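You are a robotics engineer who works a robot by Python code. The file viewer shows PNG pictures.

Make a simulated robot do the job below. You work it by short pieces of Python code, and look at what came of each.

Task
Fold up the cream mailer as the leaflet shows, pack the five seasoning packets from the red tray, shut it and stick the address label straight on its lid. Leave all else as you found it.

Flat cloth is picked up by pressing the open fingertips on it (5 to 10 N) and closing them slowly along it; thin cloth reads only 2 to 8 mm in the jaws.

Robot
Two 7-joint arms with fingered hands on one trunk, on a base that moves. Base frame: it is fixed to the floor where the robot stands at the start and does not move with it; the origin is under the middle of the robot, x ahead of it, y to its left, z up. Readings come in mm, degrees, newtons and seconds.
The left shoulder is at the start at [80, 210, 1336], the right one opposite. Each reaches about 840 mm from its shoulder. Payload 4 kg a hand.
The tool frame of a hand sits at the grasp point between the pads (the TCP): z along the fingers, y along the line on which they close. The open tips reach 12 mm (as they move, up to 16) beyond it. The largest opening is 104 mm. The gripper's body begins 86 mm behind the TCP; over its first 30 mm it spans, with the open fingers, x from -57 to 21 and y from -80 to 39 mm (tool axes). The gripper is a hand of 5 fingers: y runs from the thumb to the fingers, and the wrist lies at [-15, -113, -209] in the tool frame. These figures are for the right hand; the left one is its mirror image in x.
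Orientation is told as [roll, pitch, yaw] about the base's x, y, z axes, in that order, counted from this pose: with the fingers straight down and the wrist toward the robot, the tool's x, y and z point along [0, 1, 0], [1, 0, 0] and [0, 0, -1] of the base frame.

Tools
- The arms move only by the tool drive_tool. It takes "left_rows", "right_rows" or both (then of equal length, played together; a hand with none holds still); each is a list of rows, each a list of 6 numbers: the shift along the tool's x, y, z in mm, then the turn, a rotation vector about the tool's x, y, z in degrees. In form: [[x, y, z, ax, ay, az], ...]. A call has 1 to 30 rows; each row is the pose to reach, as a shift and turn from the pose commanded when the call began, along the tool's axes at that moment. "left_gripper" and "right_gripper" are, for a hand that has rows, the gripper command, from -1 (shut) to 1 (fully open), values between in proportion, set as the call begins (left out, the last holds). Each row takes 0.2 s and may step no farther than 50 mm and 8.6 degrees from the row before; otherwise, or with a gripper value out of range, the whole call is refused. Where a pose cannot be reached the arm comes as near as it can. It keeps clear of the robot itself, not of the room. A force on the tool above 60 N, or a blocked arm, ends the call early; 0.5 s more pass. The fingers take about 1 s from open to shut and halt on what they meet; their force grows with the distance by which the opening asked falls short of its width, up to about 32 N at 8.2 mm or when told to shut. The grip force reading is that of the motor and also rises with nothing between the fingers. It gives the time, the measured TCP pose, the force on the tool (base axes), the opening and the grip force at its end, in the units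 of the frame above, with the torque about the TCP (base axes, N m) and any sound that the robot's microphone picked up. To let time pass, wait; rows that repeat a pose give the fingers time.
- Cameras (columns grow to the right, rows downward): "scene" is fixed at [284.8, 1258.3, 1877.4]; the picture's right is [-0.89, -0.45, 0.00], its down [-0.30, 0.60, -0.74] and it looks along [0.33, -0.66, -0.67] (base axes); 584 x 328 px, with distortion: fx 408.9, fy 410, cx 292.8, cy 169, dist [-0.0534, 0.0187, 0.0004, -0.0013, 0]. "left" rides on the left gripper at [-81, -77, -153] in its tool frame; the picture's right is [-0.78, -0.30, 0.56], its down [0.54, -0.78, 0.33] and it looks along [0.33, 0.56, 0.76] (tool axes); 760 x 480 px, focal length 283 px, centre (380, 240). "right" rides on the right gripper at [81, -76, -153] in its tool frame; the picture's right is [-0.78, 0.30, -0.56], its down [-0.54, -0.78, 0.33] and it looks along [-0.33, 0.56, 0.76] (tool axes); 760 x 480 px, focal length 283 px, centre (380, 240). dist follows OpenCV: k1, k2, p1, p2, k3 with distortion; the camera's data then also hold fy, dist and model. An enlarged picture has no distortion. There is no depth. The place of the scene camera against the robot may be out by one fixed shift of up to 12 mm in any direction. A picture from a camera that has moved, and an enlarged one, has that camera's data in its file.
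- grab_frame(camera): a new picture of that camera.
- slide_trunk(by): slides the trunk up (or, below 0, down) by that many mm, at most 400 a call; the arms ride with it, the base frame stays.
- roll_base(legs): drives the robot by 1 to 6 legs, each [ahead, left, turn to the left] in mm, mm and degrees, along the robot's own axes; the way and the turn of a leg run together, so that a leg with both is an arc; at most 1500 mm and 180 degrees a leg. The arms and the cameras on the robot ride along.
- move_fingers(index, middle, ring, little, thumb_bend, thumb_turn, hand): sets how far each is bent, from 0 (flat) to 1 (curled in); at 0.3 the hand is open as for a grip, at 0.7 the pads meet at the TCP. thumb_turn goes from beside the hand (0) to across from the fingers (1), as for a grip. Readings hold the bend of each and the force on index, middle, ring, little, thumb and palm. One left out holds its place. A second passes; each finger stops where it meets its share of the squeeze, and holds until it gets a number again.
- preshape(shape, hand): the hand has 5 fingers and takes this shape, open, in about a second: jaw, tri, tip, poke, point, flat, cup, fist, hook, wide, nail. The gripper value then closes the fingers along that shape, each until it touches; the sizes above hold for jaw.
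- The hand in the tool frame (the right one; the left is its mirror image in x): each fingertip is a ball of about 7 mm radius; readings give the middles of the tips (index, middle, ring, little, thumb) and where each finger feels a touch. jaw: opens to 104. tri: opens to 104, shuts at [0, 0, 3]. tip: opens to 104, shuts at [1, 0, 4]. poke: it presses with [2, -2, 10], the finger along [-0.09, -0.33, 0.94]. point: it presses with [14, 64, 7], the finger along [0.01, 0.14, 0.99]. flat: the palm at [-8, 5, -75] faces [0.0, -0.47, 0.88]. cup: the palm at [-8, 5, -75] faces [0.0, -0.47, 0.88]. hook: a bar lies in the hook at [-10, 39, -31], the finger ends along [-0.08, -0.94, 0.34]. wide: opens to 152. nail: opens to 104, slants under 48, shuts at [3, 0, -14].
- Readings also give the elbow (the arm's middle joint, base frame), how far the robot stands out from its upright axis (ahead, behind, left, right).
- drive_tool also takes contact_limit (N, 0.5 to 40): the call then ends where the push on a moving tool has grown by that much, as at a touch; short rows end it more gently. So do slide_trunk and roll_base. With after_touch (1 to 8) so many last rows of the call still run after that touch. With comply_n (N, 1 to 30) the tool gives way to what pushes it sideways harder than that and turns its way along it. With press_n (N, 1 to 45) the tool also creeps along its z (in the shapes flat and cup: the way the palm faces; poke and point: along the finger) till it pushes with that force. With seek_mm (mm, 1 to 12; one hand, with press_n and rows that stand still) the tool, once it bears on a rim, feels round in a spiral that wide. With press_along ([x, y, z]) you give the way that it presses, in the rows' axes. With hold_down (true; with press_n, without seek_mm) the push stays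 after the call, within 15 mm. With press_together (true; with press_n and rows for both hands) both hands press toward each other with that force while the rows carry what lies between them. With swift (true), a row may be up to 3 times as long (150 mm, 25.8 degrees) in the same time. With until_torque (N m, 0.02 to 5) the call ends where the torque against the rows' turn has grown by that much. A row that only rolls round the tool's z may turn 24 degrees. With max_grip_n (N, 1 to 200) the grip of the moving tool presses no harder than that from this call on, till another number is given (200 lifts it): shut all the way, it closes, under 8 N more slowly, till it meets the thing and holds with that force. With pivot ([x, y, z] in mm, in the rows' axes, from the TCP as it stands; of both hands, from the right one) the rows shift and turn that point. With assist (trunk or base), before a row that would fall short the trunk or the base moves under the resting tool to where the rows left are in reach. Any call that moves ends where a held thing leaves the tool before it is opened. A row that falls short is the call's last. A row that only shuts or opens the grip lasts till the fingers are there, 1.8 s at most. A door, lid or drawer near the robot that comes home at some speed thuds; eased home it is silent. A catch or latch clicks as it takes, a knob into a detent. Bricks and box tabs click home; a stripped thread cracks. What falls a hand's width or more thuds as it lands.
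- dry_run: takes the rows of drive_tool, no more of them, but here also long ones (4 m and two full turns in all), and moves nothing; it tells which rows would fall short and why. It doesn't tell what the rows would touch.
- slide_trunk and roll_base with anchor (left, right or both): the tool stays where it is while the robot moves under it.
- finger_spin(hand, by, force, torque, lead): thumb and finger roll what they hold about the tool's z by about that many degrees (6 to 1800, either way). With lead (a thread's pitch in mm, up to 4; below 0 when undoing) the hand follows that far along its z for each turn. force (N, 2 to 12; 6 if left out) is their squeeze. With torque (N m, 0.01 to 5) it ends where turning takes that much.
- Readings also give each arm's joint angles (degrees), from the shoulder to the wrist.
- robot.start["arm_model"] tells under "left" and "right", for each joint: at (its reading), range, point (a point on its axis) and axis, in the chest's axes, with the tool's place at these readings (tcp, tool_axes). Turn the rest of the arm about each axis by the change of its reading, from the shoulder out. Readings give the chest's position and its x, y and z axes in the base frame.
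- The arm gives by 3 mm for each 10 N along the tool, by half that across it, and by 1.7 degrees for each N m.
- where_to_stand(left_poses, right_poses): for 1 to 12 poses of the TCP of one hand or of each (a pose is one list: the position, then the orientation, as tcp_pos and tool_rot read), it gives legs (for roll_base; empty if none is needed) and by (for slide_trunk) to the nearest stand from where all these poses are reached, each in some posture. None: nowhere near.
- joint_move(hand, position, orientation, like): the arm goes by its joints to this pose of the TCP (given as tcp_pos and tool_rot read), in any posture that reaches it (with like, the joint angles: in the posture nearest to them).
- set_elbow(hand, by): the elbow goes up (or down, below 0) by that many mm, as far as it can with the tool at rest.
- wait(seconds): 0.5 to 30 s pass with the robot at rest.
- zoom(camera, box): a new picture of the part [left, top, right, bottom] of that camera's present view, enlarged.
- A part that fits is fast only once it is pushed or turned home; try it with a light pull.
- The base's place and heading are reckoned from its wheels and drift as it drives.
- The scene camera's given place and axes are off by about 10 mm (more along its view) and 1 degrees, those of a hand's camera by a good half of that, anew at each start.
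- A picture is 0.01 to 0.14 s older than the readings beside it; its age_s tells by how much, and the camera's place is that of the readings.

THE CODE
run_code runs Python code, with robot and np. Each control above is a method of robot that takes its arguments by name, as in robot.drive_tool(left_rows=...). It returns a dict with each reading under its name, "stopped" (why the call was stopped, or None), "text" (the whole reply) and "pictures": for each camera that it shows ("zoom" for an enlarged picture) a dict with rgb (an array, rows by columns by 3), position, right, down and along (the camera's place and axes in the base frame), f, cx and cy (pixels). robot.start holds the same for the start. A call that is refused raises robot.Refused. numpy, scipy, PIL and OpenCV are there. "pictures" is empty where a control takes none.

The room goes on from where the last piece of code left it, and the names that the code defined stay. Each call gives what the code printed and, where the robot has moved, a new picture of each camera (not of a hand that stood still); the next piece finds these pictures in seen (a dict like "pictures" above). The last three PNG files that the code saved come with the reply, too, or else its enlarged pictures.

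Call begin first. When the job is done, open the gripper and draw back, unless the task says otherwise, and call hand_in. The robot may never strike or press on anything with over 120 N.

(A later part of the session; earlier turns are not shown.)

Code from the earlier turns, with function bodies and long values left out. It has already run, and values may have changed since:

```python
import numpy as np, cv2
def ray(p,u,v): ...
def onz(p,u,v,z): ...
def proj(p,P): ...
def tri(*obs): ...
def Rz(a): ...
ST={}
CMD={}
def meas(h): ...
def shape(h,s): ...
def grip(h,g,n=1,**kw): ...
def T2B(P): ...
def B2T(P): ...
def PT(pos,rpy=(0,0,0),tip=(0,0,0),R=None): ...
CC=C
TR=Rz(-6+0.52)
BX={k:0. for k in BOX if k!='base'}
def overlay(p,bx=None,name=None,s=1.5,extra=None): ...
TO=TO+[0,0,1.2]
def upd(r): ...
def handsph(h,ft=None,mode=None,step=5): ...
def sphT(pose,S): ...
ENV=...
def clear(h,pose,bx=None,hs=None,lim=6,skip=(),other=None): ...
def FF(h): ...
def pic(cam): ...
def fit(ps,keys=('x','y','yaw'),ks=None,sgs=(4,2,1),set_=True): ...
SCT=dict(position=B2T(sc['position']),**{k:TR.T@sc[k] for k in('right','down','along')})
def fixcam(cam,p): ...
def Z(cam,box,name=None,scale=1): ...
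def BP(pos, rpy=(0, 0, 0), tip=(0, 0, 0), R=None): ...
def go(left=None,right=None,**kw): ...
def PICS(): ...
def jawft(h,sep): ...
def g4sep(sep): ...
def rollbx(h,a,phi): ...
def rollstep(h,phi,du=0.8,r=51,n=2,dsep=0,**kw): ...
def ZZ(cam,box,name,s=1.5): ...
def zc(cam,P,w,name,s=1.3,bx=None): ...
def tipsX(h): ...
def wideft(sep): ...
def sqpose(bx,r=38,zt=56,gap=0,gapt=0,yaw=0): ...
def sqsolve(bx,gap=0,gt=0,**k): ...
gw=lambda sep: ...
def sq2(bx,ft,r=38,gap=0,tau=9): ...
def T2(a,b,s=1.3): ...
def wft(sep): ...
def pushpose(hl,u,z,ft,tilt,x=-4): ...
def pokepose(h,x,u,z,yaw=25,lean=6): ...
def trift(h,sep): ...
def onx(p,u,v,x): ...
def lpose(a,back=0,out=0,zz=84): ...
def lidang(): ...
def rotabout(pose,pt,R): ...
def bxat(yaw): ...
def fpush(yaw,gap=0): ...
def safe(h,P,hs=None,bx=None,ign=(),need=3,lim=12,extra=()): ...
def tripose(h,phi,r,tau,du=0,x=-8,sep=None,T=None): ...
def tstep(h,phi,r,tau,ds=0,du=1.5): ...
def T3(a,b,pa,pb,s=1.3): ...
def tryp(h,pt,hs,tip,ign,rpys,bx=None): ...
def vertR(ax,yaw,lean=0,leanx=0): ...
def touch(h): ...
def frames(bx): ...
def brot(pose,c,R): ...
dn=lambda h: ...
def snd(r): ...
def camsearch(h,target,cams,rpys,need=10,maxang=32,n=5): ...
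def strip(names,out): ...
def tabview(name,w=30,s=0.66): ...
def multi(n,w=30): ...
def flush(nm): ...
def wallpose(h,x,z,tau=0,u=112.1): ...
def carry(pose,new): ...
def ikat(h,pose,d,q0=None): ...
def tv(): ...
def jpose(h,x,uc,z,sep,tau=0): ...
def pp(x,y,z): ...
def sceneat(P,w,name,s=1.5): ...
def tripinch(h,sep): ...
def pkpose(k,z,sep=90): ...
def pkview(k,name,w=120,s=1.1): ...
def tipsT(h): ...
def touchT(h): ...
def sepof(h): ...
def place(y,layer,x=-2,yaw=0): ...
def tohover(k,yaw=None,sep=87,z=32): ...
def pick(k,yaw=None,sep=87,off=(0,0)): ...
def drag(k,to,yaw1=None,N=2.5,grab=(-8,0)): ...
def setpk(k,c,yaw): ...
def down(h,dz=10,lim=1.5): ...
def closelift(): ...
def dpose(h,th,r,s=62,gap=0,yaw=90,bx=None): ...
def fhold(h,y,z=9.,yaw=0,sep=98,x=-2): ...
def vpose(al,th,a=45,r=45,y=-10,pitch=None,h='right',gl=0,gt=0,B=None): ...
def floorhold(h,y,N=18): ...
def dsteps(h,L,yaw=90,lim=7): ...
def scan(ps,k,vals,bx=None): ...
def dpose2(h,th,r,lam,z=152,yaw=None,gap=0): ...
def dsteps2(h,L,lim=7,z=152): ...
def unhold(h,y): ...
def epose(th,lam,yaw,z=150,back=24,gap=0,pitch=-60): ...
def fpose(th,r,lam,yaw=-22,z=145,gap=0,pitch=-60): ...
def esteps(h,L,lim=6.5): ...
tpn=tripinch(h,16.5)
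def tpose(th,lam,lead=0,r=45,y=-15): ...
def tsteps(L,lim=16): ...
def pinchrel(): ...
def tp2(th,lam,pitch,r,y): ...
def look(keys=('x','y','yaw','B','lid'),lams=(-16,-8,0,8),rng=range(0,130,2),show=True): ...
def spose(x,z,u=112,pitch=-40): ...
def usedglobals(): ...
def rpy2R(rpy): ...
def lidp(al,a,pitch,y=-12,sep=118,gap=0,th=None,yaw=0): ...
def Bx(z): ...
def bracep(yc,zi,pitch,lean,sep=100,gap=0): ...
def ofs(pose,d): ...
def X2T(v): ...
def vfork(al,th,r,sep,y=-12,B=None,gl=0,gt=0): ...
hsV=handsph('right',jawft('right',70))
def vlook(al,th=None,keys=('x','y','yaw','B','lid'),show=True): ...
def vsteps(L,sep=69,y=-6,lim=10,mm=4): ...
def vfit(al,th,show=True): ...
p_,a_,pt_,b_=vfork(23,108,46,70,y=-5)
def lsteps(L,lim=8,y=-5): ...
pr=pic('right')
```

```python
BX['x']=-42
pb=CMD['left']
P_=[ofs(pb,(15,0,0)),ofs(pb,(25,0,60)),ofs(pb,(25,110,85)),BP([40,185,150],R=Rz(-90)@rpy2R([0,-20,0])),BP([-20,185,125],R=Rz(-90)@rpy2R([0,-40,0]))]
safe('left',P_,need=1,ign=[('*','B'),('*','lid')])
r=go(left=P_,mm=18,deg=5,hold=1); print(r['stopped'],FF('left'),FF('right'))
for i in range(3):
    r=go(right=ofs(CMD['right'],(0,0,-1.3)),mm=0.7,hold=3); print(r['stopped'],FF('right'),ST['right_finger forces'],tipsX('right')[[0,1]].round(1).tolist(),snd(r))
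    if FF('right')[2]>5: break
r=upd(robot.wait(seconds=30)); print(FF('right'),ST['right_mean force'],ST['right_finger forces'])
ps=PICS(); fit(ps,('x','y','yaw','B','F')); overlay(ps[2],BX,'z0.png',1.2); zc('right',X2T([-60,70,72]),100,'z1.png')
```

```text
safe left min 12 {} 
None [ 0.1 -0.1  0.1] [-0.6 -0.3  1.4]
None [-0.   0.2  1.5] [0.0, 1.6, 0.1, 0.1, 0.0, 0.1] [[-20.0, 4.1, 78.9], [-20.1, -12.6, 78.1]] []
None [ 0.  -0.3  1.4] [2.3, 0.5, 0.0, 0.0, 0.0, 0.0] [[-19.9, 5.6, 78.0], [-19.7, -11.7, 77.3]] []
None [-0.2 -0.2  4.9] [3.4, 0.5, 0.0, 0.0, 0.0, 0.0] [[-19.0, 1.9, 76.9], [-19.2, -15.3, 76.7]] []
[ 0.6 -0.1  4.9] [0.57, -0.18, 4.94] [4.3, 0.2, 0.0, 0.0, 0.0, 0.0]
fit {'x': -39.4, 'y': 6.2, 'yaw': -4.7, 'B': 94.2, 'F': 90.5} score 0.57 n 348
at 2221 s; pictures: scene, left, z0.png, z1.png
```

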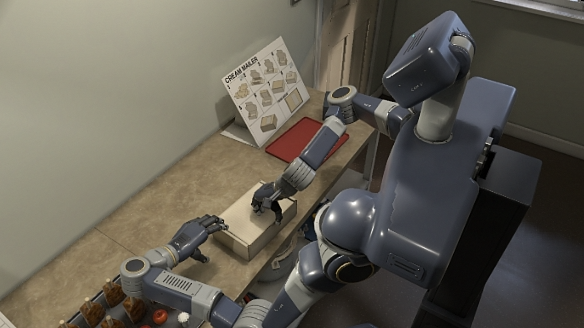

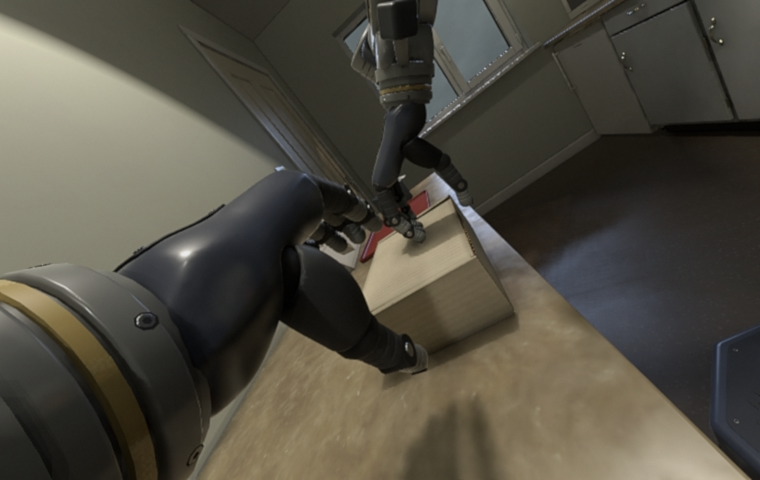

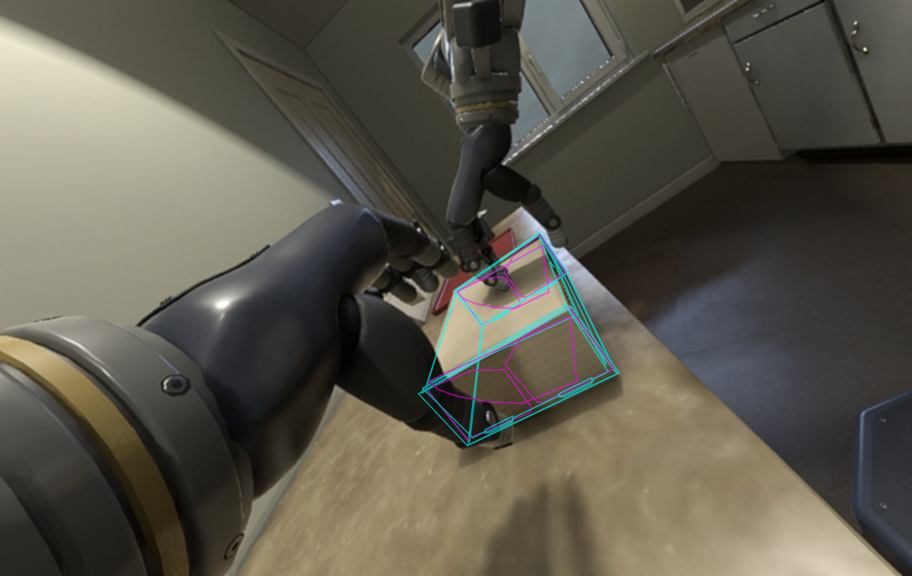

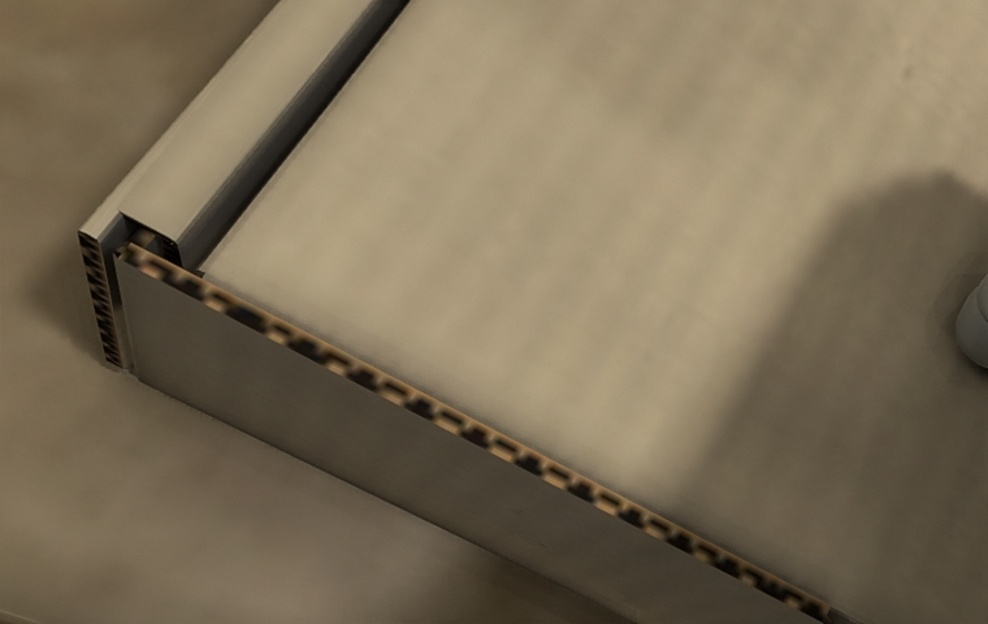

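```python
BX.update(B=90,lid=91.5,F=90.5,tuck=88)
upd(robot.wait(seconds=20))
for dz in (2,2,3,5):
    r=go(right=ofs(CMD['right'],(0,0,dz)),mm=1,hold=3); print(r['stopped'],FF('right'),ST['right_finger forces'],tipsX('right')[[0,1]].round(1).tolist(),snd(r))
r=go(right=ofs(CMD['right'],(0,0,30)),mm=6,hold=1)
zc('right',X2T([-60,70,72]),100,'z0.png')
upd(robot.wait(seconds=20))
zc('right',X2T([-60,70,72]),100,'z1.png'); zc('left',X2T([-40,20,72]),100,'z2.png')
```

```text
None [-0.9  0.2  2.4] [2.3, 0.0, 0.1, 0.1, 0.0, 0.0] [[-23.5, 4.1, 77.2], [-22.9, -12.1, 78.2]] []
None [0.  0.2 0.3] [0.0, 0.0, 0.1, 0.0, 0.0, 0.1] [[-23.1, 3.5, 78.7], [-22.5, -12.7, 79.6]] []
None [0.1 0.1 0.2] [0.1, 0.0, 0.0, 0.0, 0.1, 0.1] [[-24.4, 3.1, 82.2], [-23.9, -13.1, 83.1]] []
None [-0.3  0.   0. ] [0.0, 0.0, 0.0, 0.0, 0.1, 0.0] [[-23.2, 3.4, 86.6], [-22.6, -12.8, 87.5]] []
at 2268 s; pictures: scene, right, z0.png, z1.png, z2.png
```

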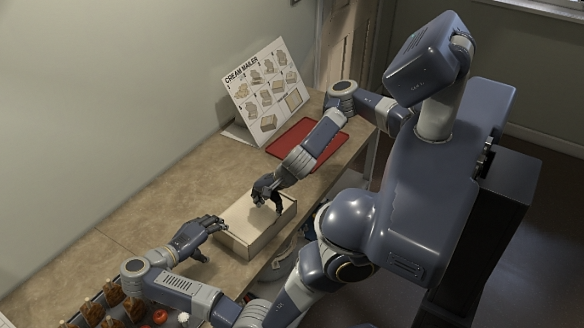

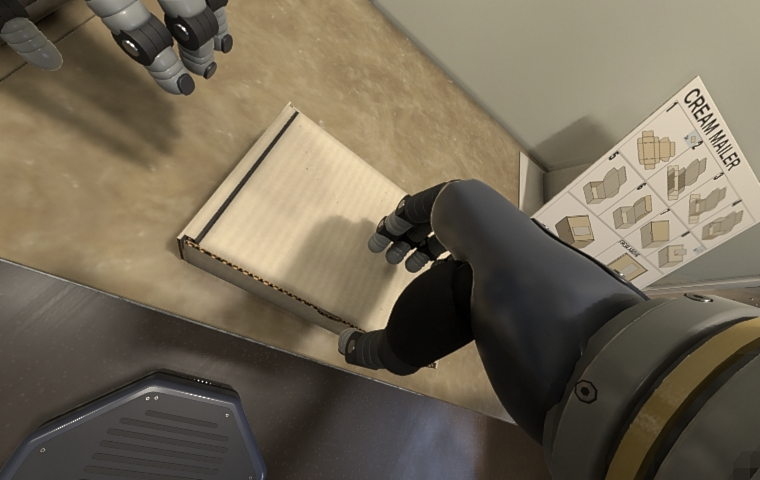

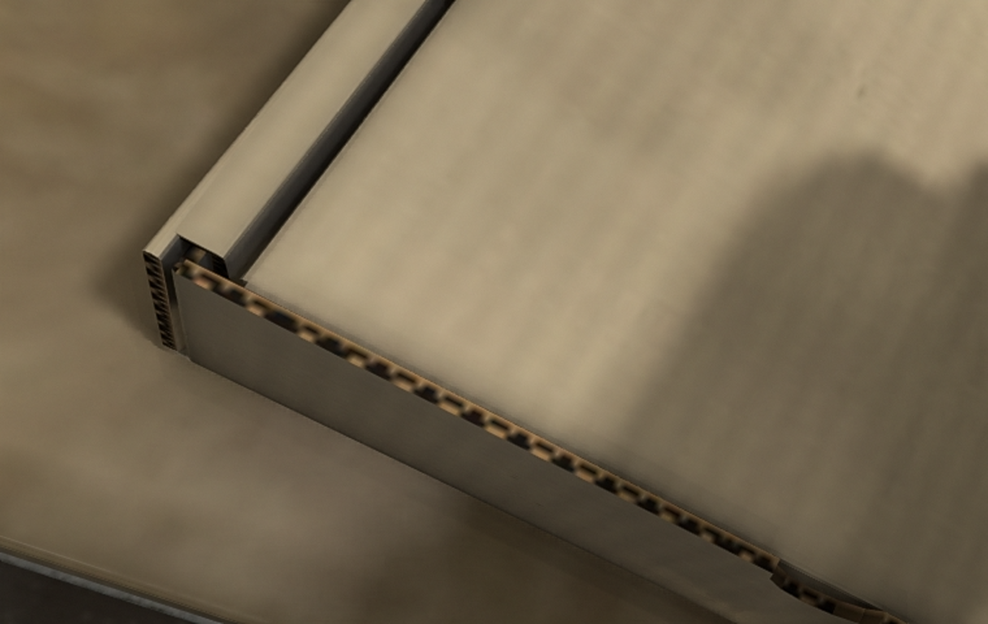

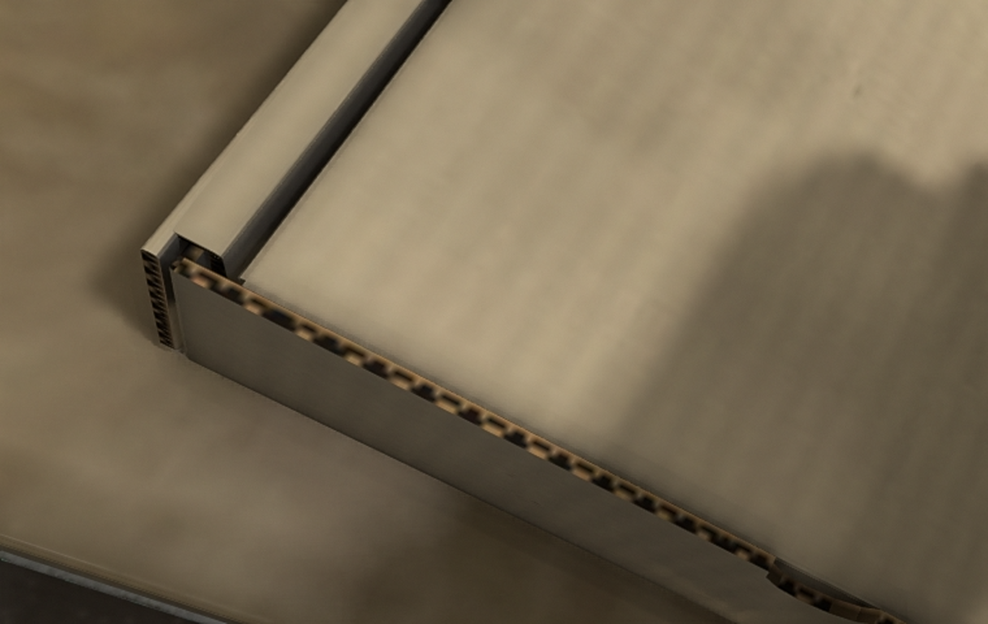

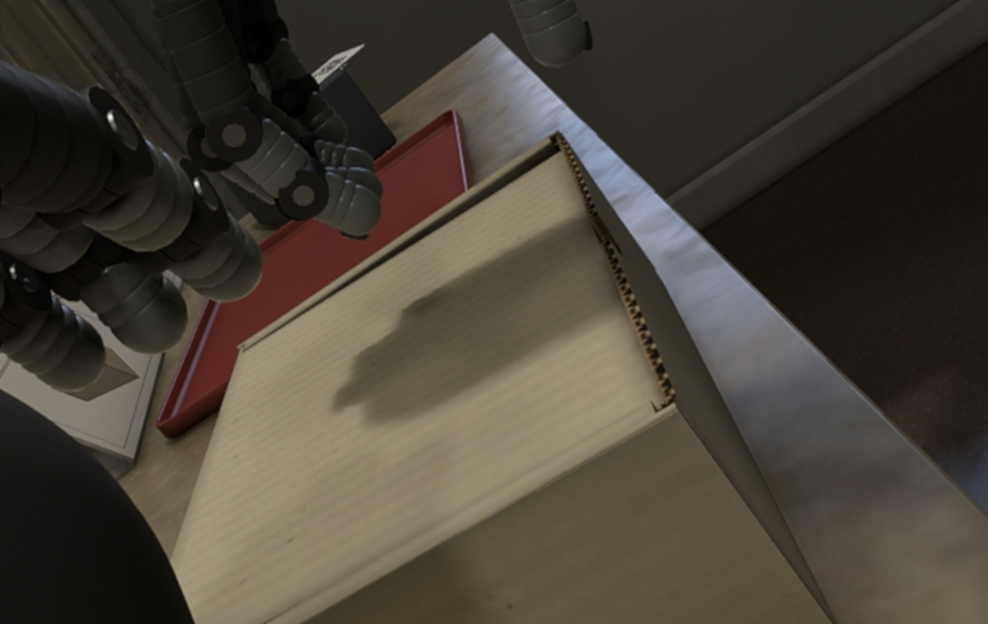

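```python
print(CC,SCT)
pl=PT([-70,200,230],R=Rz(-70)@rpy2R([0,-25,0])); prr=PT([-60,-200,250],(0,0,0))
P_=[ofs(CMD['right'],(0,0,70)),prr]; safe('right',P_,need=8)
r=go(right=P_,mm=25,hold=1); print(r['stopped'])
P_=[ofs(CMD['left'],(0,0,60)),pl]; safe('left',P_,need=8)
r=go(left=P_,mm=25,hold=1); print(r['stopped'])
ps=PICS(); fit(ps,('x','y','yaw')); overlay(ps[0],BX,'z0.png',1.3); sceneat([20,-720,85],35,'z1.png')
```

```text
{'left': array([-1.9,  8.1, -5. ,  0.2, -0.2, -0.2]), 'right': array([ 6.3,  0.5, -3.1, -0.7,  0.1,  0.6]), 'scene': array([ 1.7, 12.9, -6.9,  0.1, -0.5, -0.5])} {'position': array([-597.3,  650.9, 1010.9]), 'right': array([-0.8, -0.5,  0. ]), 'down': array([-0.4,  0.6, -0.7]), 'along': array([ 0.4, -0.6, -0.7])}
safe right min 12 {} 
None
safe left min 12 {} 
None
fit {'x': -39.5, 'y': 5.2, 'yaw': -5.2} score 0.56 n 434
at 2275 s; pictures: scene, right, left, z0.png, z1.png
```

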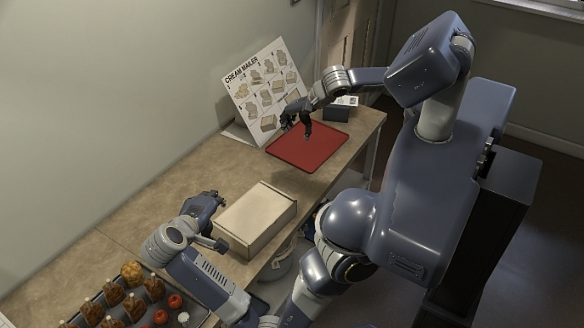

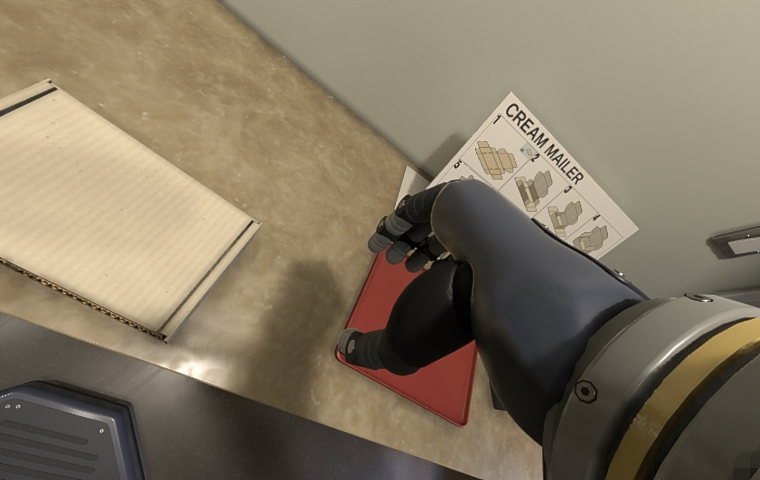

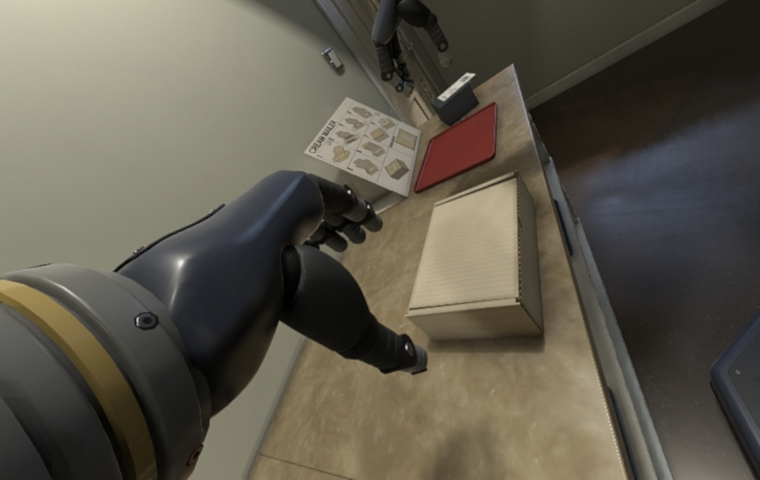

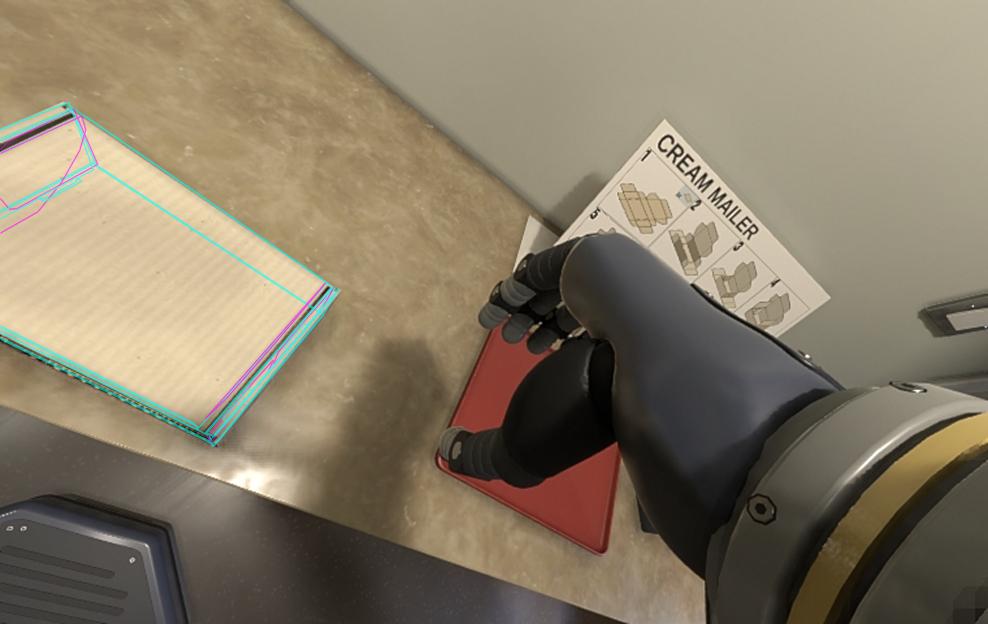

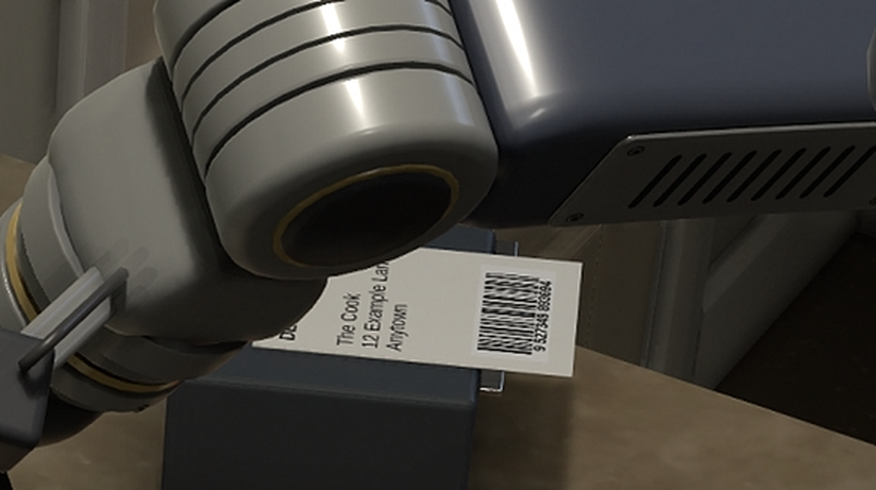

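```python
BX0=dict(BX); TO_a,TR_a=TO.copy(),TR.copy()
zL0=zc('left',[20,-720,85],45,'z0.png',1.3)
r=upd(robot.roll_base(legs=[[0,-400,0]])); print(r['stopped'],ST['robot x, y, heading'],snd(r))
for h_ in('left','right'): CMD[h_]=meas(h_)
print(B2T(meas('left')[0]).round(),B2T(meas('right')[0]).round(),B2T(np.array(ST['chest position'])).round())
```

```text
None [254.0, 233.0, -5.1] []
[ -73. -201.  229.] [ -60. -600.  247.] [-520. -386.  428.]
at 2277 s; pictures: scene, right, left, z0.png
```

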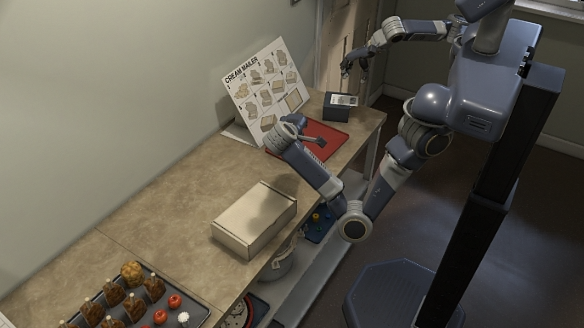

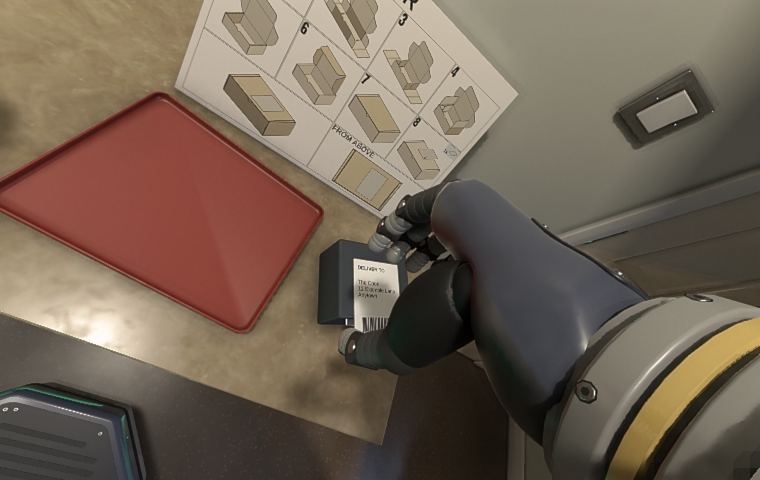

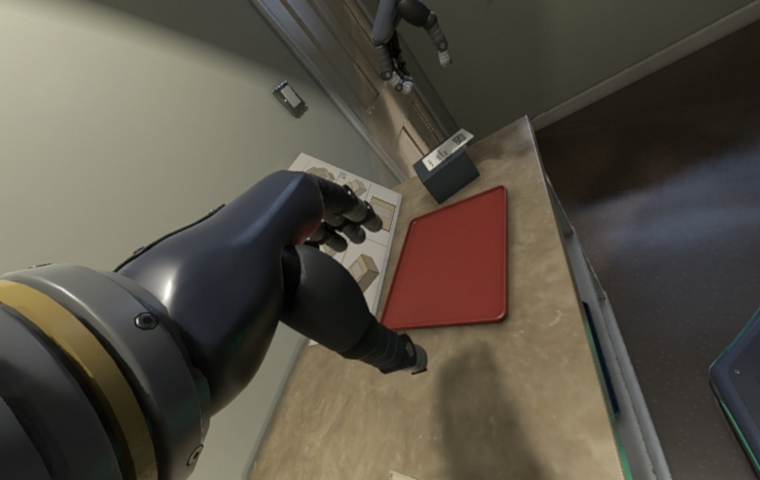

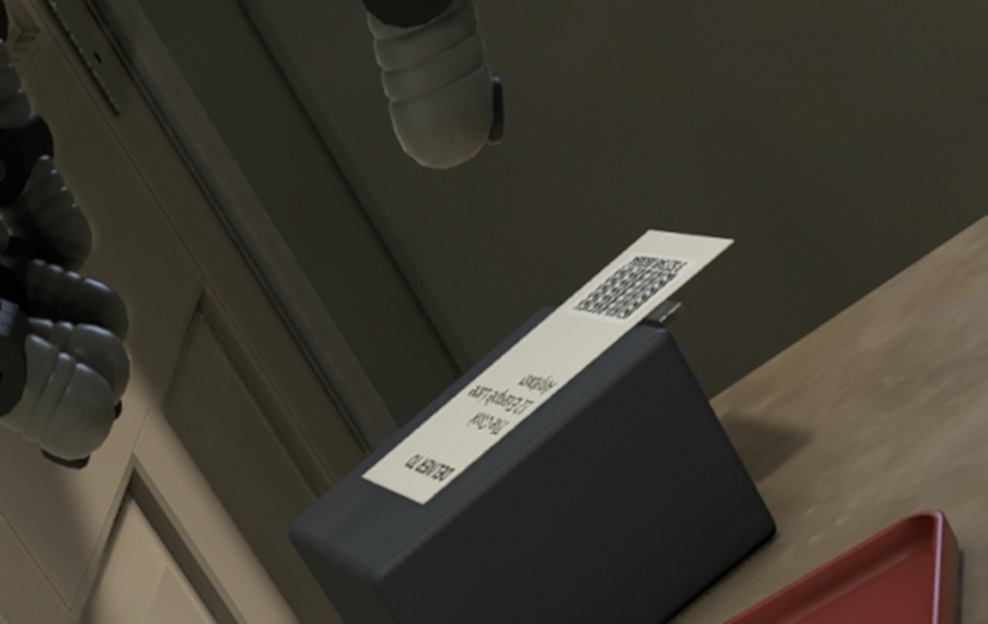

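```python
zA=Z('right',[320,115,480,225],'z0.png',1.5)
zB=Z('right',[190,60,310,145],'z1.png',1.2)
zL1=Z('left',[410,115,500,175],'z2.png',1.3); print(zL1['rgb'].shape)
```

```text
(480, 760, 3)
at 2277 s; pictures: z0.png, z1.png, z2.png
```

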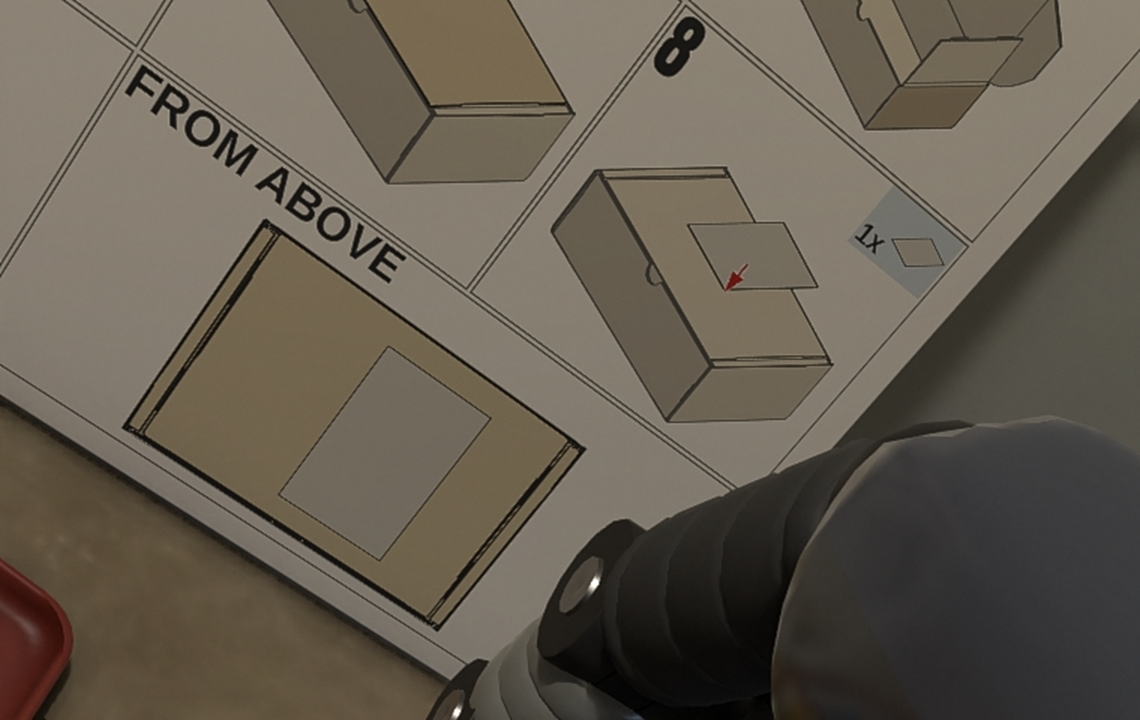

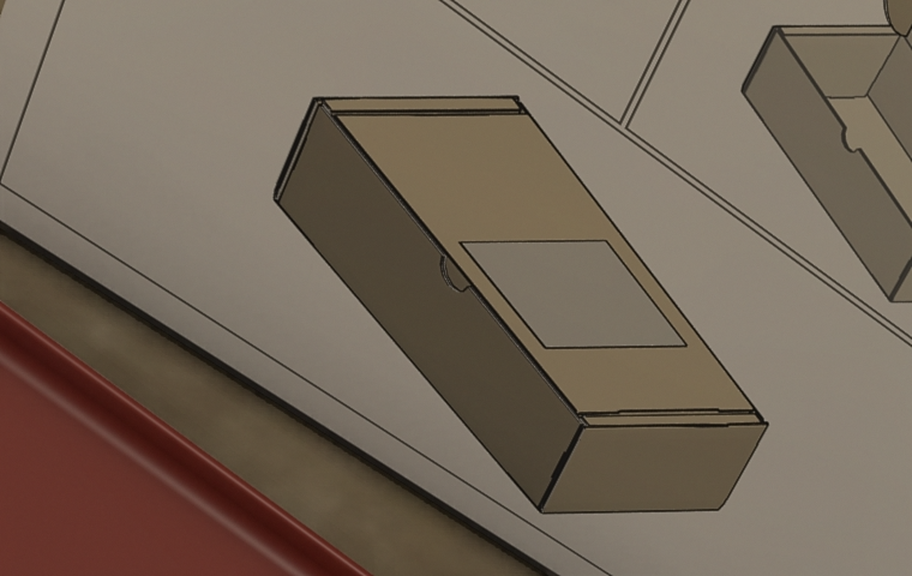

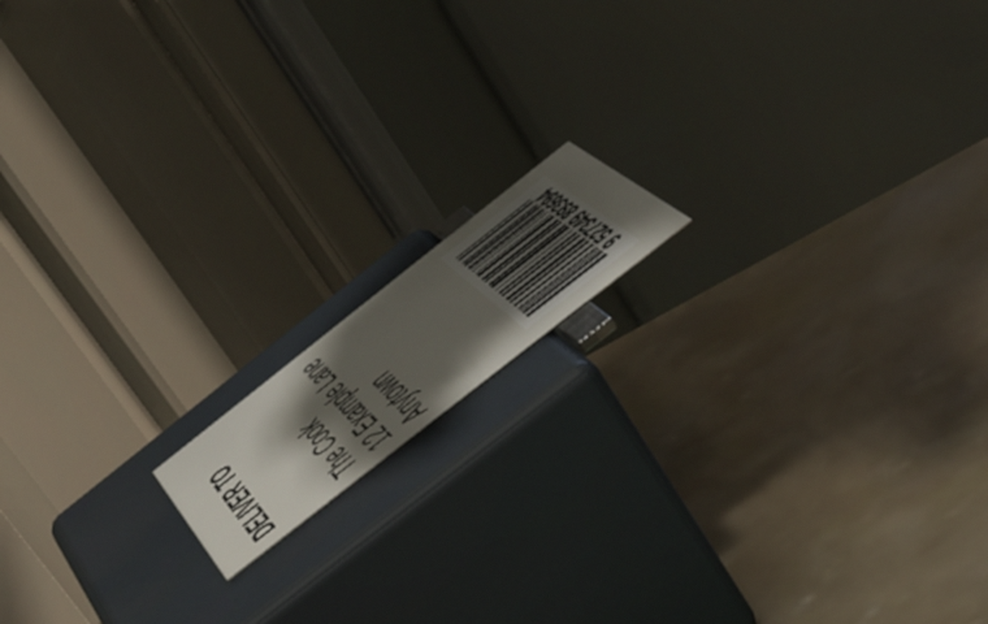

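```python
Hh=cv2.getPerspectiveTransform(np.float32([[266,219],[587,450],[438,631],[122,427]]),np.float32([[75.4,117],[75.4,-117],[-75.4,-117],[-75.4,117]]))
lc=cv2.perspectiveTransform(np.float32([[[388,346],[492,418],[380,561],[278,494]]]),Hh)[0]; print(lc.round(1),lc.mean(0))
ENV['disp']=([-30,-790,0],[130,-620,95])
prr=PT([-10,-745,215],(0,0,-15)); P_=[PT([-30,-700,245],(0,0,-10)),prr]; safe('right',P_,need=20)
r=go(right=P_,mm=20,hold=1); print(r['stopped'])
zR1=zc('right',[30,-700,85],95,'z0.png',1.3)
zS1=Z('scene',[315,80,375,125],'z1.png',1.5)
```

```text
[[ 56.7  18.9]
 [ 57.6 -57.5]
 [-57.2 -58.1]
 [-57.1  18.6]] [ -0.  -19.5]
safe right min 12 {} 
Traceback (most recent call last):
  File "code295", line 4, in <module>
    prr=PT([-10,-745,215],(0,0,-15)); P_=[PT([-30,-700,245],(0,0,-10)),prr]; safe('right',P_,need=20)
                                                                             ~~~~^^^^^^^^^^^^^^^^^^^^
  File "code152", line 11, in safe
    if m<need or not ok: raise RuntimeError('path not safe')
                         ^^^^^^^^^^^^^^^^^^^^^^^^^^^^^^^^^^^
RuntimeError: path not safe
at 2277 s; pictures: scene
```

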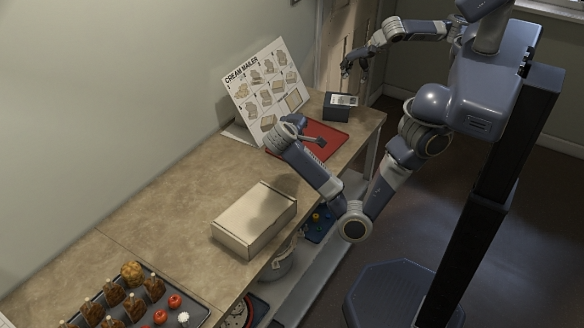

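```python
safe('right',P_,need=20,lim=25)
r=go(right=P_,mm=20,hold=1); print(r['stopped'])
zR1=zc('right',[30,-700,85],95,'z0.png',1.3)
zS1=Z('scene',[315,80,375,125],'z1.png',1.5)
```

```text
safe right min 25 {} 
  !off right [4.5 0.3]
None
at 2280 s; pictures: scene, right, z0.png, z1.png
```

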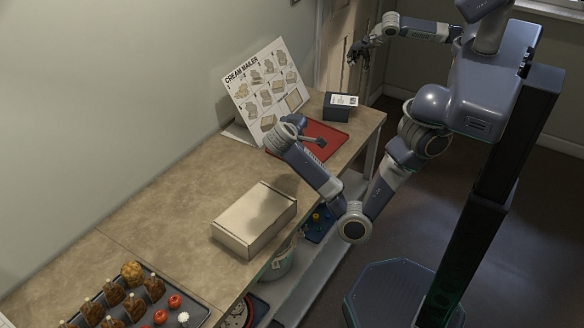

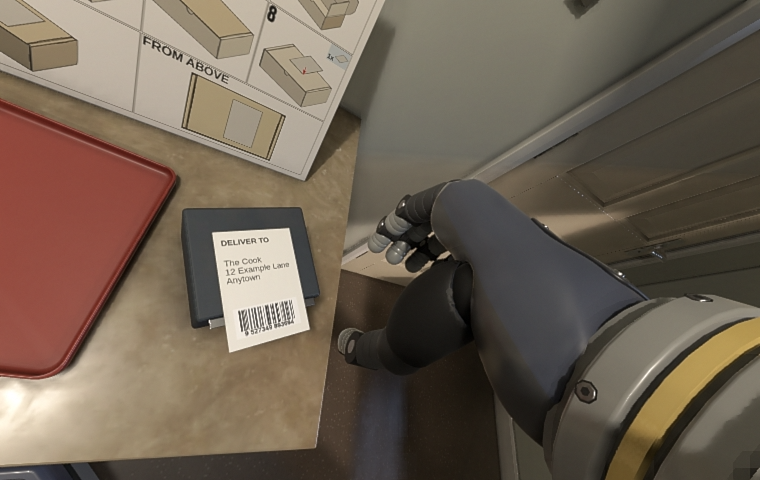

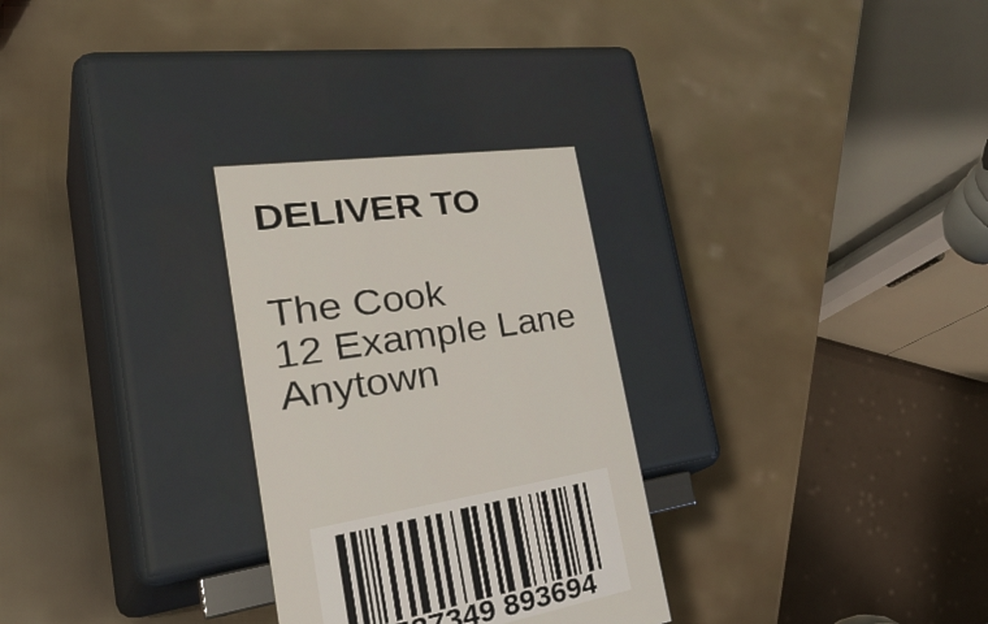

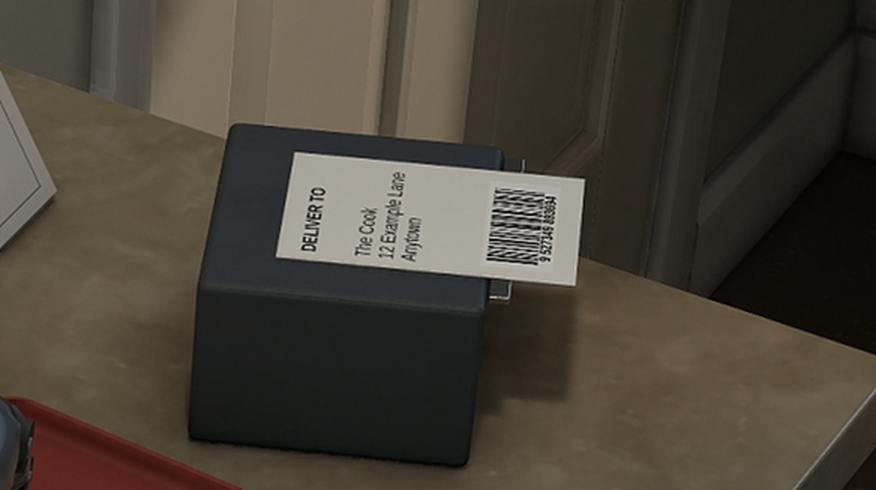

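```python
zR1=Z('right',[165,195,345,365],'z0.png',1.3); print(zR1['rgb'].shape)
def refq(p,q,w=5,segs=None):
    # refine a bright quad's corners by fitting lines to its edges
    from scipy.ndimage import map_coordinates,gaussian_filter
    G=gaussian_filter(p['rgb'].astype(float).mean(2),0.8); q=np.array(q,float); Ls=[]; cen=q.mean(0)
    for i in range(4):
        a,b=q[i],q[(i+1)%4]; d=(b-a)/np.linalg.norm(b-a); n=np.array([-d[1],d[0]]); n*=np.sign(n@(a-cen)); pts=[]
        for t in (np.linspace(.06,.94,40) if segs is None or segs[i] is None else np.linspace(*segs[i],30)):
            c=a+(b-a)*t; s=np.arange(-w,w+.01,.25); P=c+np.outer(s,n); v=map_coordinates(G,[P[:,1],P[:,0]],order=1); gr=np.abs(np.gradient(v)); j=gr.argmax(); pts.append(P[j])
        l=cv2.fitLine(np.float32(pts),cv2.DIST_HUBER,0,.01,.01).ravel(); Ls.append(l)
    out=[]
    for i in range(4):
        l1,l2=Ls[i-1],Ls[i]; t=np.linalg.solve(np.array([l1[:2],-l2[:2]]).T,l2[2:]-l1[2:]); out.append(l1[2:]+t[0]*l1[:2])
    return np.array(out,float)
qL=refq(zL1,np.array([[228,580],[153,473],[570,141],[692,219]])/1.3)   # far-left, far-right, near-right, near-left
pr=pic('right')
def zmap(p,z,uv): return np.array([np.ravel(proj(z,ray(p,*u)[0]+200*ray(p,*u)[1])) for u in uv])
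pfull=fixcam('right',robot.grab_frame(camera='right')['pictures']['right'])
qR=refq(zR1,zmap(pfull,zR1,[(212,232),(289,228),(310,329),(229,352)]),w=7); print(qL.round(1),qR.round(1))
LB=[]
for a,b in zip(qL,qR):
    X,res=tri((zL1,*a),(zR1,*b)); LB.append(B2T(X)); print(B2T(X).round(1),res)
LB=np.array(LB); print([np.linalg.norm(LB[i]-LB[i-1]).round(1) for i in range(4)])
for z in (80,85,90):
    W_=np.array([B2T(onz(zR1,*u,T2B([0,0,z])[2])) for u in qR]); print(z,[np.linalg.norm(W_[i]-W_[i-1]).round(1) for i in range(4)],W_.mean(0).round(1))
d=(LB[0]+LB[1]-LB[2]-LB[3]); print('yaw',np.degrees(np.arctan2(d[1],d[0])))
```

```text
(480, 760, 3)
[[174.2 446.2]
 [116.5 362.5]
 [436.7 107.8]
 [532.4 168.5]] [[258.6 105.6]
 [475.8  93.5]
 [534.4 379.1]
 [307.3 444.6]]
[  50.7 -639.1   72.1] [0.3, 0.3]
[  81.2 -709.6   72.1] [0.3, 0.3]
[ -24.  -755.3   71.8] [0.8, 0.8]
[ -54.5 -684.8   71.8] [0.7, 0.7]
[114.7, 76.8, 114.7, 76.9]
80 [112.0, 74.8, 112.1, 74.7] [  10.8 -695.9   80. ]
85 [110.1, 73.5, 110.2, 73.5] [   9.5 -695.1   85. ]
90 [108.2, 72.2, 108.3, 72.2] [   8.2 -694.2   90. ]
yaw 23.497027630549887
at 2280 s; pictures: z0.png
```

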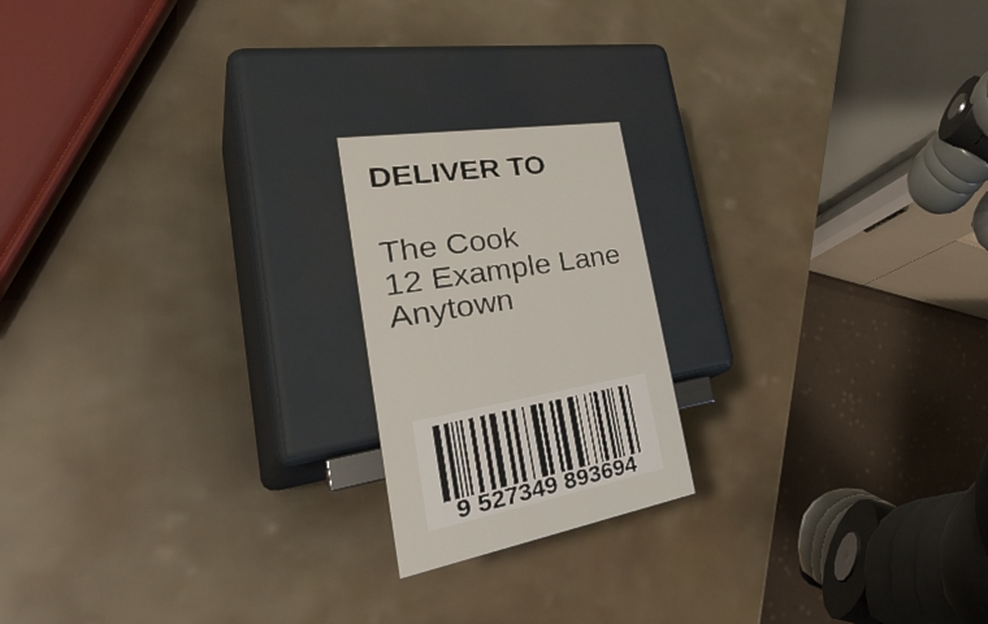

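```python
LN=(LB[2]+LB[3])/2; LYAW=23.5; LN[2]=72
def L2T(v): return LN+Rz(LYAW)@np.array(v,float)
def T2L(P): return (np.array(P,float)-LN)@Rz(LYAW)
for nm,uv,z in [('plate FL',(331,490),70),('plate FR',(715,402),70),('plate BL',(327,460),70),('top FL',(287,466),71),('top FR',(733,366),71),('top BL',(243,50),71),('top BR',(665,45),71)]:
    print(nm,T2L(B2T(onz(zR1,uv[0]/1.3,uv[1]/1.3,T2B([0,0,z])[2]))).round(1))
print(tpn)
def lpick(u,dz,pitch,v=0,yaw=0): return PT(L2T([u,v,dz]),R=Rz(LYAW+yaw)@rpy2R([0,pitch,0]),tip=tpn)
def dclear(pose,hs,lip=27,front=35):
    S,N=hs; X=T2L(sphT(pose,S)); out={}
    for k,(lo,hi) in dict(body=([front,-62,-72],[150,62,0]),lip=([lip,-50,-4],[front,50,-.5]),label=([0,-38.4,-.2],[115,38.4,.2])).items():
        d=np.linalg.norm(np.maximum(0,np.maximum(np.array(lo)-X,X-np.array(hi))),axis=1)-S[:,3]; j=d.argmin(); out[k]=(N[j],round(float(d[j]),1))
    X=sphT(pose,S); lo,hi=ENV['table']; d=np.linalg.norm(np.maximum(0,np.maximum(np.array(lo)-X,X-np.array(hi))),axis=1)-S[:,3]; j=d.argmin(); out['table']=(N[j],round(float(d[j]),1))
    return out
for pitch in (-60,-70,-76,-82):
    print(pitch,dclear(lpick(11,0,pitch),handsph('right',trift('right',44))),dclear(lpick(11,0,pitch),handsph('right',trift('right',14))))
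for d in [(0,0,0),(0,0,-120),(-80,0,-120),(-80,-100,-120),(-120,-100,-200),(-150,-200,-200),(-100,-200,-120),(-150,-100,-250)]:
    s=''
    for p_ in (lpick(-50,0,-76),lpick(11,0,-76),lpick(-20,90,-76)):
        q,e,m=ikat('right',p_,d); s+=f' {e:.0f}/{m:.0f}'
    print(d,s,q.round())
```

```text
plate FL [24. 50. -2.]
plate FR [ 23.2 -50.8  -2. ]
plate BL [31.3 50.  -2. ]
top FL [31.9 58.4 -1. ]
top FR [ 32.5 -58.5  -1. ]
top BL [140.6  56.6  -1. ]
top BR [140.6 -59.4  -1. ]
[ 0.2 -0.   3.7]
-60 {'body': ('ix2', 15.4), 'lip': ('md2', 12.6), 'label': ('md2', 11.3), 'table': ('th1', 43.8)} {'body': ('ix2', 13.4), 'lip': ('ix2', 6.2), 'label': ('md2', -1.7), 'table': ('flange', 50.6)}
-70 {'body': ('ix2', 18.8), 'lip': ('md2', 15.2), 'label': ('md2', 13.0), 'table': ('flange', 25.0)} {'body': ('ix2', 14.6), 'lip': ('ix2', 7.5), 'label': ('md2', -1.1), 'table': ('flange', 25.0)}
-76 {'body': ('md2', 20.8), 'lip': ('md2', 16.8), 'label': ('md2', 13.7), 'table': ('flange', 9.7)} {'body': ('ix2', 15.4), 'lip': ('ix2', 8.2), 'label': ('md2', -0.9), 'table': ('flange', 9.7)}
-82 {'body': ('th2', 20.7), 'lip': ('md2', 18.2), 'label': ('md2', 14.2), 'table': ('flange', -4.6)} {'body': ('ix2', 16.2), 'lip': ('ix2', 9.0), 'label': ('md2', -0.7), 'table': ('flange', -4.6)}
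(0, 0, 0)  0/20 0/29 0/33 [  57.    4.   -2.   77.  115.  -82. -103.]
(0, 0, -120)  0/29 0/40 0/42 [ 58.   7.  -3.  98. 110. -73. -81.]
(-80, 0, -120)  0/41 0/44 0/52 [ 51.  17.  -9.  87. 112. -63. -87.]
(-80, -100, -120)  0/46 0/39 0/48 [ 52.   6. -24.  99. 110. -49. -90.]
(-120, -100, -200)  0/51 0/48 0/46 [ 47.  20. -25. 101. 101. -38. -72.]
(-150, -200, -200)  0/46 0/49 0/46 [ 43.  24. -43. 101.  95. -16. -70.]
(-100, -200, -120)  0/42 0/27 0/45 [  47.    3.  -39.  102.  113.  -30. -100.]
(-150, -100, -250)  0/52 0/54 0/49 [ 44.  31. -25.  98.  93. -33. -59.]
at 2280 s; pictures: none, as the robot has not moved
```

```python
ENV['disp']=([-30,-780,0],[110,-610,75])
P_=[PT([-70,-745,330],(0,-15,0))]; safe('right',P_,need=20,lim=25)
Pl=[PT([-40,-260,330],R=Rz(-75)@rpy2R([0,-35,0]))]; safe('left',Pl,need=20,lim=25)
r=go(right=P_,left=Pl,mm=20,hold=1); print(r['stopped'])
r=upd(robot.roll_base(legs=[[-80,0,0]])); print(r['stopped'],ST['robot x, y, heading'])
r=upd(robot.slide_trunk(by=-120)); print(r['stopped'])
upd(robot.wait(seconds=0.5))
for h_ in('left','right'): CMD[h_]=meas(h_)
print(B2T(meas('left')[0]).round(),B2T(meas('right')[0]).round(),B2T(np.array(ST['chest position'])).round(),ST['right_joint angles'],B2T(np.array(ST['left_elbow'])).round())
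shape('right','tri'); grip('right',g4sep(44),4)
P_=[lpick(-100,120,-45,v=10,yaw=-10),lpick(-90,70,-65),lpick(-60,30,-72)]
safe('right',P_,need=12,lim=25,extra=[lpick(-50,0,-72),lpick(11,0,-72)])
```

```text
safe right min 25 {} 
safe left min 25 {} 
  !off right [5.3 0.3]
None
None [177.7, 243.4, -4.7]
None
[-121. -258.  211.] [-151. -742.  212.] [-600. -383.  310.] [94.6, 84.2, -67.4, 118.4, 74.8, -64.8, 24.5] [-367.  -31.   98.]
safe right min 25 {}
at 2289 s; pictures: scene, right, left
```

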